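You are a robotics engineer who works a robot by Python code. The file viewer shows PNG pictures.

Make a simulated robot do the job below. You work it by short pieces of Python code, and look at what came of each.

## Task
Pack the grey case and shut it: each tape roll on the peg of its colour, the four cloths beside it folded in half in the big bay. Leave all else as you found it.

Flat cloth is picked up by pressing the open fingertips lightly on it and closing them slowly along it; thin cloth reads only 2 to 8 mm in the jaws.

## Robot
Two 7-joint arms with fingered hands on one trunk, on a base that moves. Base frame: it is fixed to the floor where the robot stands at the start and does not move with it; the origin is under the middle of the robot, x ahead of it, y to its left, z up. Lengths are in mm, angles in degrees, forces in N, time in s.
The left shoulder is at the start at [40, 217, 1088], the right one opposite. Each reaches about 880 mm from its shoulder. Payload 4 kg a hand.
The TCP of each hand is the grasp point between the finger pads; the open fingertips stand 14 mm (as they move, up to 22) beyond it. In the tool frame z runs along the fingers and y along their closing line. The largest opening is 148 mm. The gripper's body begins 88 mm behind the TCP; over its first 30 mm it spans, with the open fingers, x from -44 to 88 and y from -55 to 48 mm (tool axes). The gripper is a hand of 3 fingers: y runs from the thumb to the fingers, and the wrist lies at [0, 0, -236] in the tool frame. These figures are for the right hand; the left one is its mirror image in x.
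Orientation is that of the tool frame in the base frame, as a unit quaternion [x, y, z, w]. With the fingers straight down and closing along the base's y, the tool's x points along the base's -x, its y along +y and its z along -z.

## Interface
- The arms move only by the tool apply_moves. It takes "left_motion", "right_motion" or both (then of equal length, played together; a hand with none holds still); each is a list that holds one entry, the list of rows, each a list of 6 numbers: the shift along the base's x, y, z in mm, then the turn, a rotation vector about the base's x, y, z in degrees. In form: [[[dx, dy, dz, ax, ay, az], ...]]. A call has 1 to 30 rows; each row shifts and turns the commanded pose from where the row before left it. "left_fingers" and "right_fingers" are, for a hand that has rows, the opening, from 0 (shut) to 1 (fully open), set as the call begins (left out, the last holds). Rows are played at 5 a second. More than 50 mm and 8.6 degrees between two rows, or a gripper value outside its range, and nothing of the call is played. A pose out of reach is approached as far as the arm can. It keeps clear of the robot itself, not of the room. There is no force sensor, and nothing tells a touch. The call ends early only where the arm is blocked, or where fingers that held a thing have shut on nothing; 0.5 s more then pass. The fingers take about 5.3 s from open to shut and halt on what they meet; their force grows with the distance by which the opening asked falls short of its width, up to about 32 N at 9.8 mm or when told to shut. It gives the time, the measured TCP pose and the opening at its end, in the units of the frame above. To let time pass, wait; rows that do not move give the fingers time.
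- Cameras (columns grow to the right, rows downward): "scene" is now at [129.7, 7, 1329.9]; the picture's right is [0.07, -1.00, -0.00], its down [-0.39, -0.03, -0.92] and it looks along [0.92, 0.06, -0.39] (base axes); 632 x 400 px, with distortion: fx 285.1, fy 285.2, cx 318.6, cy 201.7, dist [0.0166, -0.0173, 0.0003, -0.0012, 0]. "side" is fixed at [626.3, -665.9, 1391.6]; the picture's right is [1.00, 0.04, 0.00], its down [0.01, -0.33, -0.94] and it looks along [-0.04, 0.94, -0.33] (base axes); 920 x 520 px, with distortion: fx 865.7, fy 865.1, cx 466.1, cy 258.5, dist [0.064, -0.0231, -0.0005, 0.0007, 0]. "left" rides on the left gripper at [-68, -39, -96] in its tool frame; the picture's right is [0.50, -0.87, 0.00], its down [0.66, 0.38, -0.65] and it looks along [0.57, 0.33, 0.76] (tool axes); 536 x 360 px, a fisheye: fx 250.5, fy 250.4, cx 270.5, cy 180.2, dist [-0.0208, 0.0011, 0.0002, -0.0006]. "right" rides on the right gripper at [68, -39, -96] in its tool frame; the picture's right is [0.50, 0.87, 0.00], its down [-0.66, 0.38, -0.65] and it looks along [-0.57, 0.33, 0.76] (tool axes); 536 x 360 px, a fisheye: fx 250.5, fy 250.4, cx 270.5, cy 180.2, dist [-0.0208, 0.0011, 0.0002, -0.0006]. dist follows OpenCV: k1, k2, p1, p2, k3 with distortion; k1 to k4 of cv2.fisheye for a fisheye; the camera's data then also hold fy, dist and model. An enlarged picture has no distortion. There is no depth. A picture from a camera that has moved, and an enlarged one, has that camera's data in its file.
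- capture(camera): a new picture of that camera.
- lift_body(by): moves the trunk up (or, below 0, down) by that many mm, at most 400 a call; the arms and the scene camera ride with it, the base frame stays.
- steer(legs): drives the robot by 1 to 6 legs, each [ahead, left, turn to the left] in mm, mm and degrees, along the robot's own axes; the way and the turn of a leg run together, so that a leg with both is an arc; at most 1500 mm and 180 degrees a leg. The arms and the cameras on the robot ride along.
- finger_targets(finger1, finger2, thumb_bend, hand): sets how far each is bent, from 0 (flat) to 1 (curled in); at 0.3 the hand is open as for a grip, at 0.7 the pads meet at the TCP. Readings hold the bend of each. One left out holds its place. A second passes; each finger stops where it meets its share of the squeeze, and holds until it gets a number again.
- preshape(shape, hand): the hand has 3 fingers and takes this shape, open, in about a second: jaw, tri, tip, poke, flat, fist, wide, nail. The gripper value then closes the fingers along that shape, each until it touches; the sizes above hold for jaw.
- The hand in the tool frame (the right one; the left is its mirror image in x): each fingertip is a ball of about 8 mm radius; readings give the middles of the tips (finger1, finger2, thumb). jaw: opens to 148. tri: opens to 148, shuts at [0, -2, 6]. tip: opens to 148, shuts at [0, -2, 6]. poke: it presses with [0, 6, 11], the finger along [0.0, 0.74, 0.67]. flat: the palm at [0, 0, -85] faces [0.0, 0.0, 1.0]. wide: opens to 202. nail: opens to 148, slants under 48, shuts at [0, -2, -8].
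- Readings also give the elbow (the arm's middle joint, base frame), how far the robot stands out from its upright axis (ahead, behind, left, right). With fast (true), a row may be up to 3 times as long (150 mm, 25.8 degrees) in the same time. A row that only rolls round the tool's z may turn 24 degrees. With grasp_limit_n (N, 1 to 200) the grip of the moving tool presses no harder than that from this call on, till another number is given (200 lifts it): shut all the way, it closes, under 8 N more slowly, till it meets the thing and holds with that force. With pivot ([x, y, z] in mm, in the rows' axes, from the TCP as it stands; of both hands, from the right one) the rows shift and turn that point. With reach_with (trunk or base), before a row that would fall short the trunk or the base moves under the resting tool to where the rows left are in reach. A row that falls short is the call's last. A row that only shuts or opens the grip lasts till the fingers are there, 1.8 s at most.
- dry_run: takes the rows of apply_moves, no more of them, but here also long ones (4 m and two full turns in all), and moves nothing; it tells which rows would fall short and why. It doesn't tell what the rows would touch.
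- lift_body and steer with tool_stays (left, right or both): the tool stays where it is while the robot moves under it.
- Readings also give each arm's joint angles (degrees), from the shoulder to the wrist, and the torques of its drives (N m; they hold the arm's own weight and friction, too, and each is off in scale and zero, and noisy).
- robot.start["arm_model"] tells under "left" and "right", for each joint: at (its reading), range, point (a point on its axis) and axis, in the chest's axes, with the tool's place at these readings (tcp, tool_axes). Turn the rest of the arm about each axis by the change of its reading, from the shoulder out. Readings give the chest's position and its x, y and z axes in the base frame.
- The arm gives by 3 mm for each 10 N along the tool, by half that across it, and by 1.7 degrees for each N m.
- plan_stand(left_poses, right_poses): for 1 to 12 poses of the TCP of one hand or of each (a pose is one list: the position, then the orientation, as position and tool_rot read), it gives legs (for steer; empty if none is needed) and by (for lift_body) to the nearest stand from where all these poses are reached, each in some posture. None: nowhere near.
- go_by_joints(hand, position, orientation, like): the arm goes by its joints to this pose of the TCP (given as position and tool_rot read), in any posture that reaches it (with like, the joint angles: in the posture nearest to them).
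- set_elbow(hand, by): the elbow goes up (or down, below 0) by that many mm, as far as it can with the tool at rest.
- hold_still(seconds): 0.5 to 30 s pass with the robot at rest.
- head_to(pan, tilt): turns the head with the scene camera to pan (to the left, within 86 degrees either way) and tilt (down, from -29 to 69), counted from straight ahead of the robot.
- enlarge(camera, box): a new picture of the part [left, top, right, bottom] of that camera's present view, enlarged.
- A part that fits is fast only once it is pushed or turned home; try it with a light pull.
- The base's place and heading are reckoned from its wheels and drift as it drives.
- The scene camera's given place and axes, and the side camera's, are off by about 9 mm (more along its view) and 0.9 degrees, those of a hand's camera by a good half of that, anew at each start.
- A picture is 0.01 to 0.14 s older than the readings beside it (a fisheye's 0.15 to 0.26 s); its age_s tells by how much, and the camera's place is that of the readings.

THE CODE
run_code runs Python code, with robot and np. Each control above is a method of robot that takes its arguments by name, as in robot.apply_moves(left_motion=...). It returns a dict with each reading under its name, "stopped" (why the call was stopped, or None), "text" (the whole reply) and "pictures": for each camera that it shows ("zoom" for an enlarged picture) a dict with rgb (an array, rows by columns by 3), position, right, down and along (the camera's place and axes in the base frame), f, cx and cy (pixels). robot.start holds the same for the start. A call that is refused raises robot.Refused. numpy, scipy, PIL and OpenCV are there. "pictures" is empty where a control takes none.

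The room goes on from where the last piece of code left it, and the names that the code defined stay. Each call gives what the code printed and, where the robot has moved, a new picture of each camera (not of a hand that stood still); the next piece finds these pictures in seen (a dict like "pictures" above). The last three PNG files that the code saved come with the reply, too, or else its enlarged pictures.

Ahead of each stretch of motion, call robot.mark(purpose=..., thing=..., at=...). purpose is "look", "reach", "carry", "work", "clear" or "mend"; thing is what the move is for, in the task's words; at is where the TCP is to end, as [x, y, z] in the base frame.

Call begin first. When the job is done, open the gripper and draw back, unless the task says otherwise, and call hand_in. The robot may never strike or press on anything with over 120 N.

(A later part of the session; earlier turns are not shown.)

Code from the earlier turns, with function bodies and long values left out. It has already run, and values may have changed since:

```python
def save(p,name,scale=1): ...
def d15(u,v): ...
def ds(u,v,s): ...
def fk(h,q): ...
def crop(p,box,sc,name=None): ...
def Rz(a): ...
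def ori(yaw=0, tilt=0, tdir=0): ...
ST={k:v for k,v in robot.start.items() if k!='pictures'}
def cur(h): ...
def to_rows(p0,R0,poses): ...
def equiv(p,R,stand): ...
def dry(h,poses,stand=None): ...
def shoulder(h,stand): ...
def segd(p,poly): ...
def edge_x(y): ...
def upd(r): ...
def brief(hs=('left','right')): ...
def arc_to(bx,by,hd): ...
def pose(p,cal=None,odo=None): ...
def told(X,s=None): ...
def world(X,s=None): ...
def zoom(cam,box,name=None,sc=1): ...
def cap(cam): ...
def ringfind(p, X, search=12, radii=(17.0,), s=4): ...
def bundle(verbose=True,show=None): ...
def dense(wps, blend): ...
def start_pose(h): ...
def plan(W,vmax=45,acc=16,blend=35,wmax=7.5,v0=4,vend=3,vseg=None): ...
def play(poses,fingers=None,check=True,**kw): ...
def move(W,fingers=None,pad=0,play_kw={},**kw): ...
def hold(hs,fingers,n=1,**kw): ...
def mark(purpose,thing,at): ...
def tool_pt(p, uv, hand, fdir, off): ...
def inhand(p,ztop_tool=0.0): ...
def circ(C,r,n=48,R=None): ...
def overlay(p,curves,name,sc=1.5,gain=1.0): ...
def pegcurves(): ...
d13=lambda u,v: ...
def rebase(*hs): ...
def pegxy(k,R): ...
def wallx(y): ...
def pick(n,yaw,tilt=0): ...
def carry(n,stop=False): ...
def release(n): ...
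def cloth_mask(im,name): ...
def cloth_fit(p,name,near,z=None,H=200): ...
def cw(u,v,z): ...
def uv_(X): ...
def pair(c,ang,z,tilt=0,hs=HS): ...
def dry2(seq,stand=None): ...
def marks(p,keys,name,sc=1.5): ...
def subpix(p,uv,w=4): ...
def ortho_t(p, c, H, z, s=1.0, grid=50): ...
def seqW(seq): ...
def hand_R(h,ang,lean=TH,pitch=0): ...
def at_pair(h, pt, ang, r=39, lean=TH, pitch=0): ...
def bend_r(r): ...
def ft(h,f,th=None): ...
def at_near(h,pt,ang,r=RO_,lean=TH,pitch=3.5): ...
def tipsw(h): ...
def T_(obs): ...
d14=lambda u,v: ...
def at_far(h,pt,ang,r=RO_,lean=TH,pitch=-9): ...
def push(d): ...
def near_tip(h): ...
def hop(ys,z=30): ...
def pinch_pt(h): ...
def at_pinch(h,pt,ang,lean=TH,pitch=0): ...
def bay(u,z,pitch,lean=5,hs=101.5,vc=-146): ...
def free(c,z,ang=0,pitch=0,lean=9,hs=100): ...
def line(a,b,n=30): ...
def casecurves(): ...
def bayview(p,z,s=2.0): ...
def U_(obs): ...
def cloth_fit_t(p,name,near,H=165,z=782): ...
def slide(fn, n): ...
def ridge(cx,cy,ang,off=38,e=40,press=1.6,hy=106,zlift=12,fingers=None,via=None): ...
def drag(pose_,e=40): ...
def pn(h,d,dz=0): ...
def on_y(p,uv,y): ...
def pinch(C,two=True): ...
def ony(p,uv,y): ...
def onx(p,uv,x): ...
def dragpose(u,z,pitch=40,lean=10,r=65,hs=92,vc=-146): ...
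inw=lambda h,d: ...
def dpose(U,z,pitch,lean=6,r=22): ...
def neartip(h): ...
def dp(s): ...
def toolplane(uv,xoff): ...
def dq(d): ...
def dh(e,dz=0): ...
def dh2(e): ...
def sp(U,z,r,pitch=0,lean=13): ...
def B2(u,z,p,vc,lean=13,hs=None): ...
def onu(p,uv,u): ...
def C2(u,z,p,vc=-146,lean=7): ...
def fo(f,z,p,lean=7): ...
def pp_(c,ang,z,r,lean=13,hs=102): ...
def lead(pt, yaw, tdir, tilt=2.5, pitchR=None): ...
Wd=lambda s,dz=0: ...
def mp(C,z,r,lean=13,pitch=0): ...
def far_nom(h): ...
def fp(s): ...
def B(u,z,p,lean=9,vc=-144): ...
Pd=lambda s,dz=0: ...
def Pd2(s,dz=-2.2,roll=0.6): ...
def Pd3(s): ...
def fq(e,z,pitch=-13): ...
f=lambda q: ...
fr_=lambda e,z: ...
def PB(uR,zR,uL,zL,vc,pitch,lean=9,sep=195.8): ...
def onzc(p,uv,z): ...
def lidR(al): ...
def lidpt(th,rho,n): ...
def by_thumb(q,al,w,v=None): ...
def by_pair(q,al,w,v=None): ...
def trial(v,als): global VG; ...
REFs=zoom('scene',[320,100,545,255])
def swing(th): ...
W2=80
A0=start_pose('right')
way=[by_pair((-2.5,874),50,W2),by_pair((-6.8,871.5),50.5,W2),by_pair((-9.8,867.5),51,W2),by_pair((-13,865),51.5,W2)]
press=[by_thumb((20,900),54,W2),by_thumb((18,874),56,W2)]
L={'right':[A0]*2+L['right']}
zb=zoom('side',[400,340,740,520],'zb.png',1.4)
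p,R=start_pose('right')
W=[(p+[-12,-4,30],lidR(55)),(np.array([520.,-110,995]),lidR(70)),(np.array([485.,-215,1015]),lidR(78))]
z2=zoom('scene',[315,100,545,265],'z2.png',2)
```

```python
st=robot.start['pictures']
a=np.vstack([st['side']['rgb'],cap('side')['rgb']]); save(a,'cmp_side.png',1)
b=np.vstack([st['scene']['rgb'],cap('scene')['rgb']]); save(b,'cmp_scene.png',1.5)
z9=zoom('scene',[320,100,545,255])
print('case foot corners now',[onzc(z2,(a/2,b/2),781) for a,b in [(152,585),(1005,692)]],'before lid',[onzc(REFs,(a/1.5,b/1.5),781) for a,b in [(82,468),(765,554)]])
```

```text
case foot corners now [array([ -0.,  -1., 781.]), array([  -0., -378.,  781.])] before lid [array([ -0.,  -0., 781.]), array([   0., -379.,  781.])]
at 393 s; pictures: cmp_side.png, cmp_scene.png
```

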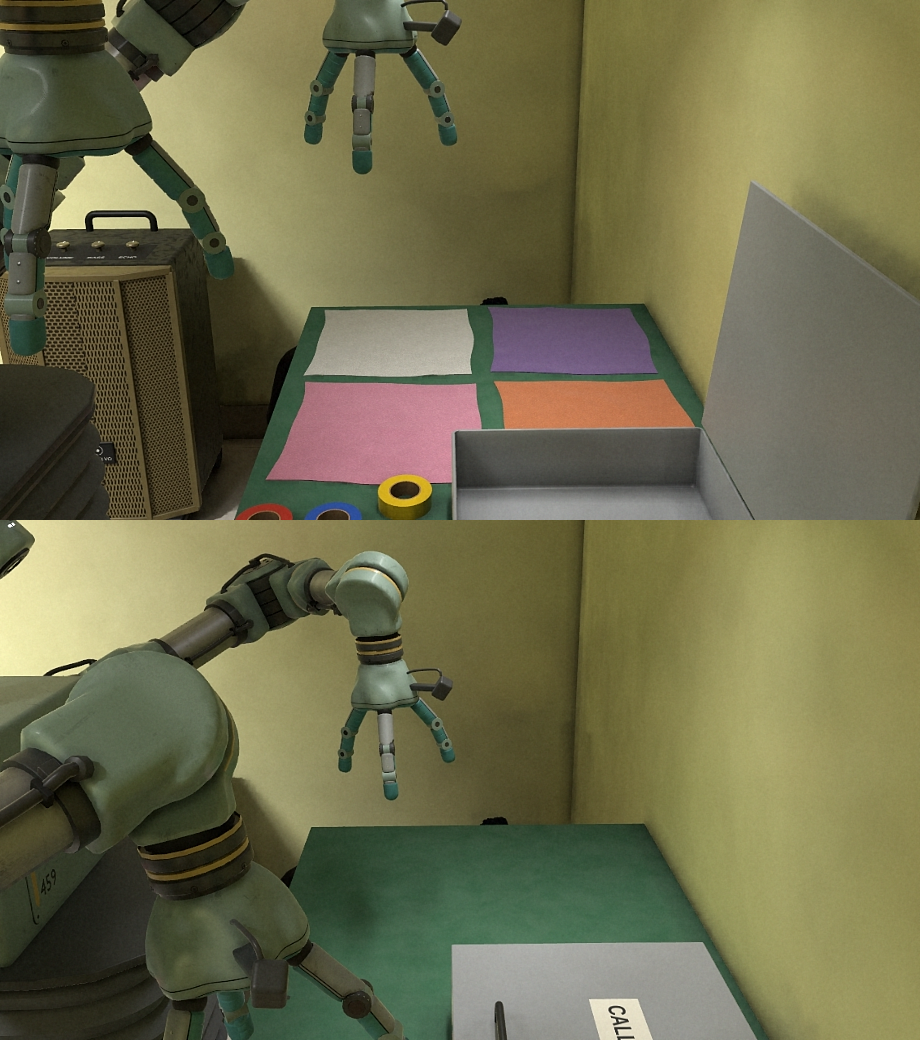

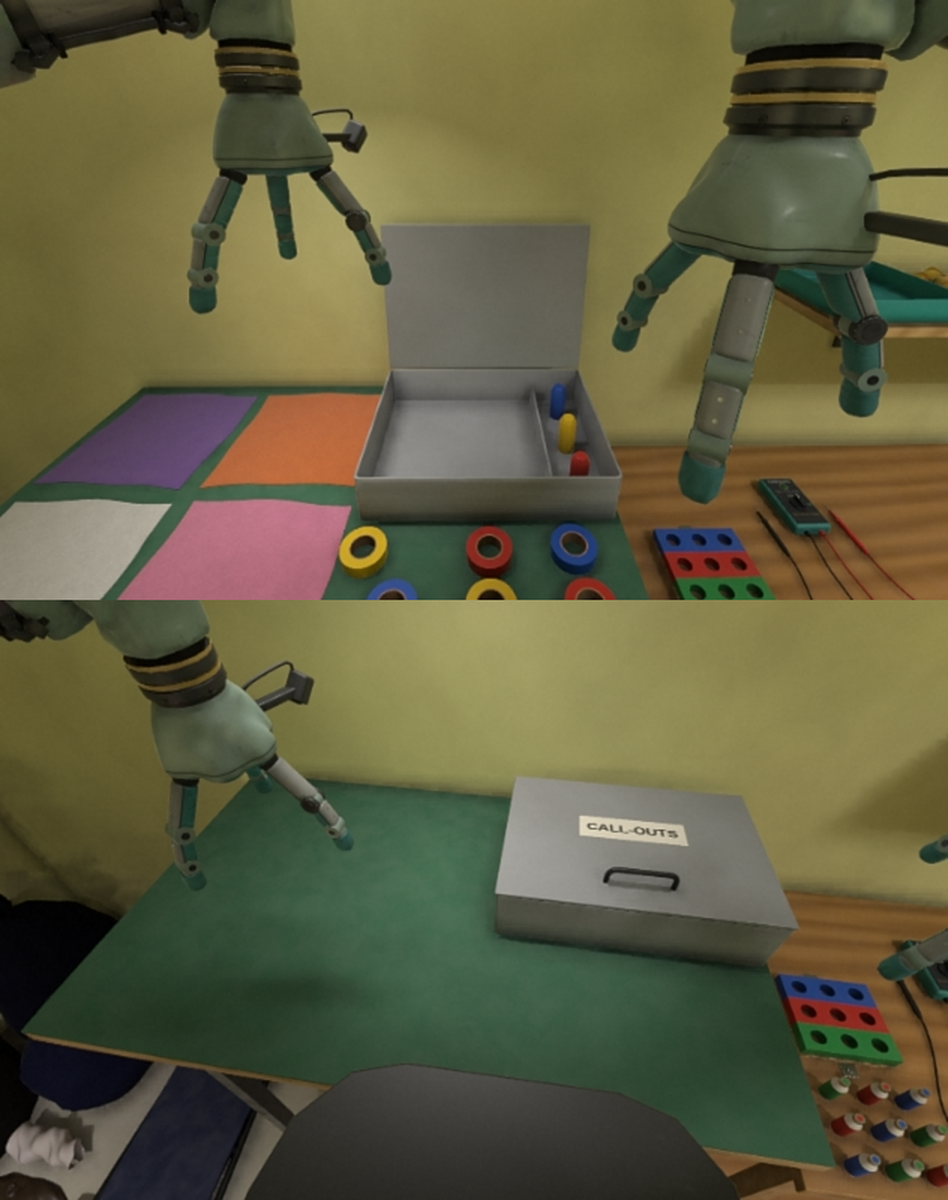

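Request:
hand_in()

```text
Handed in.
```

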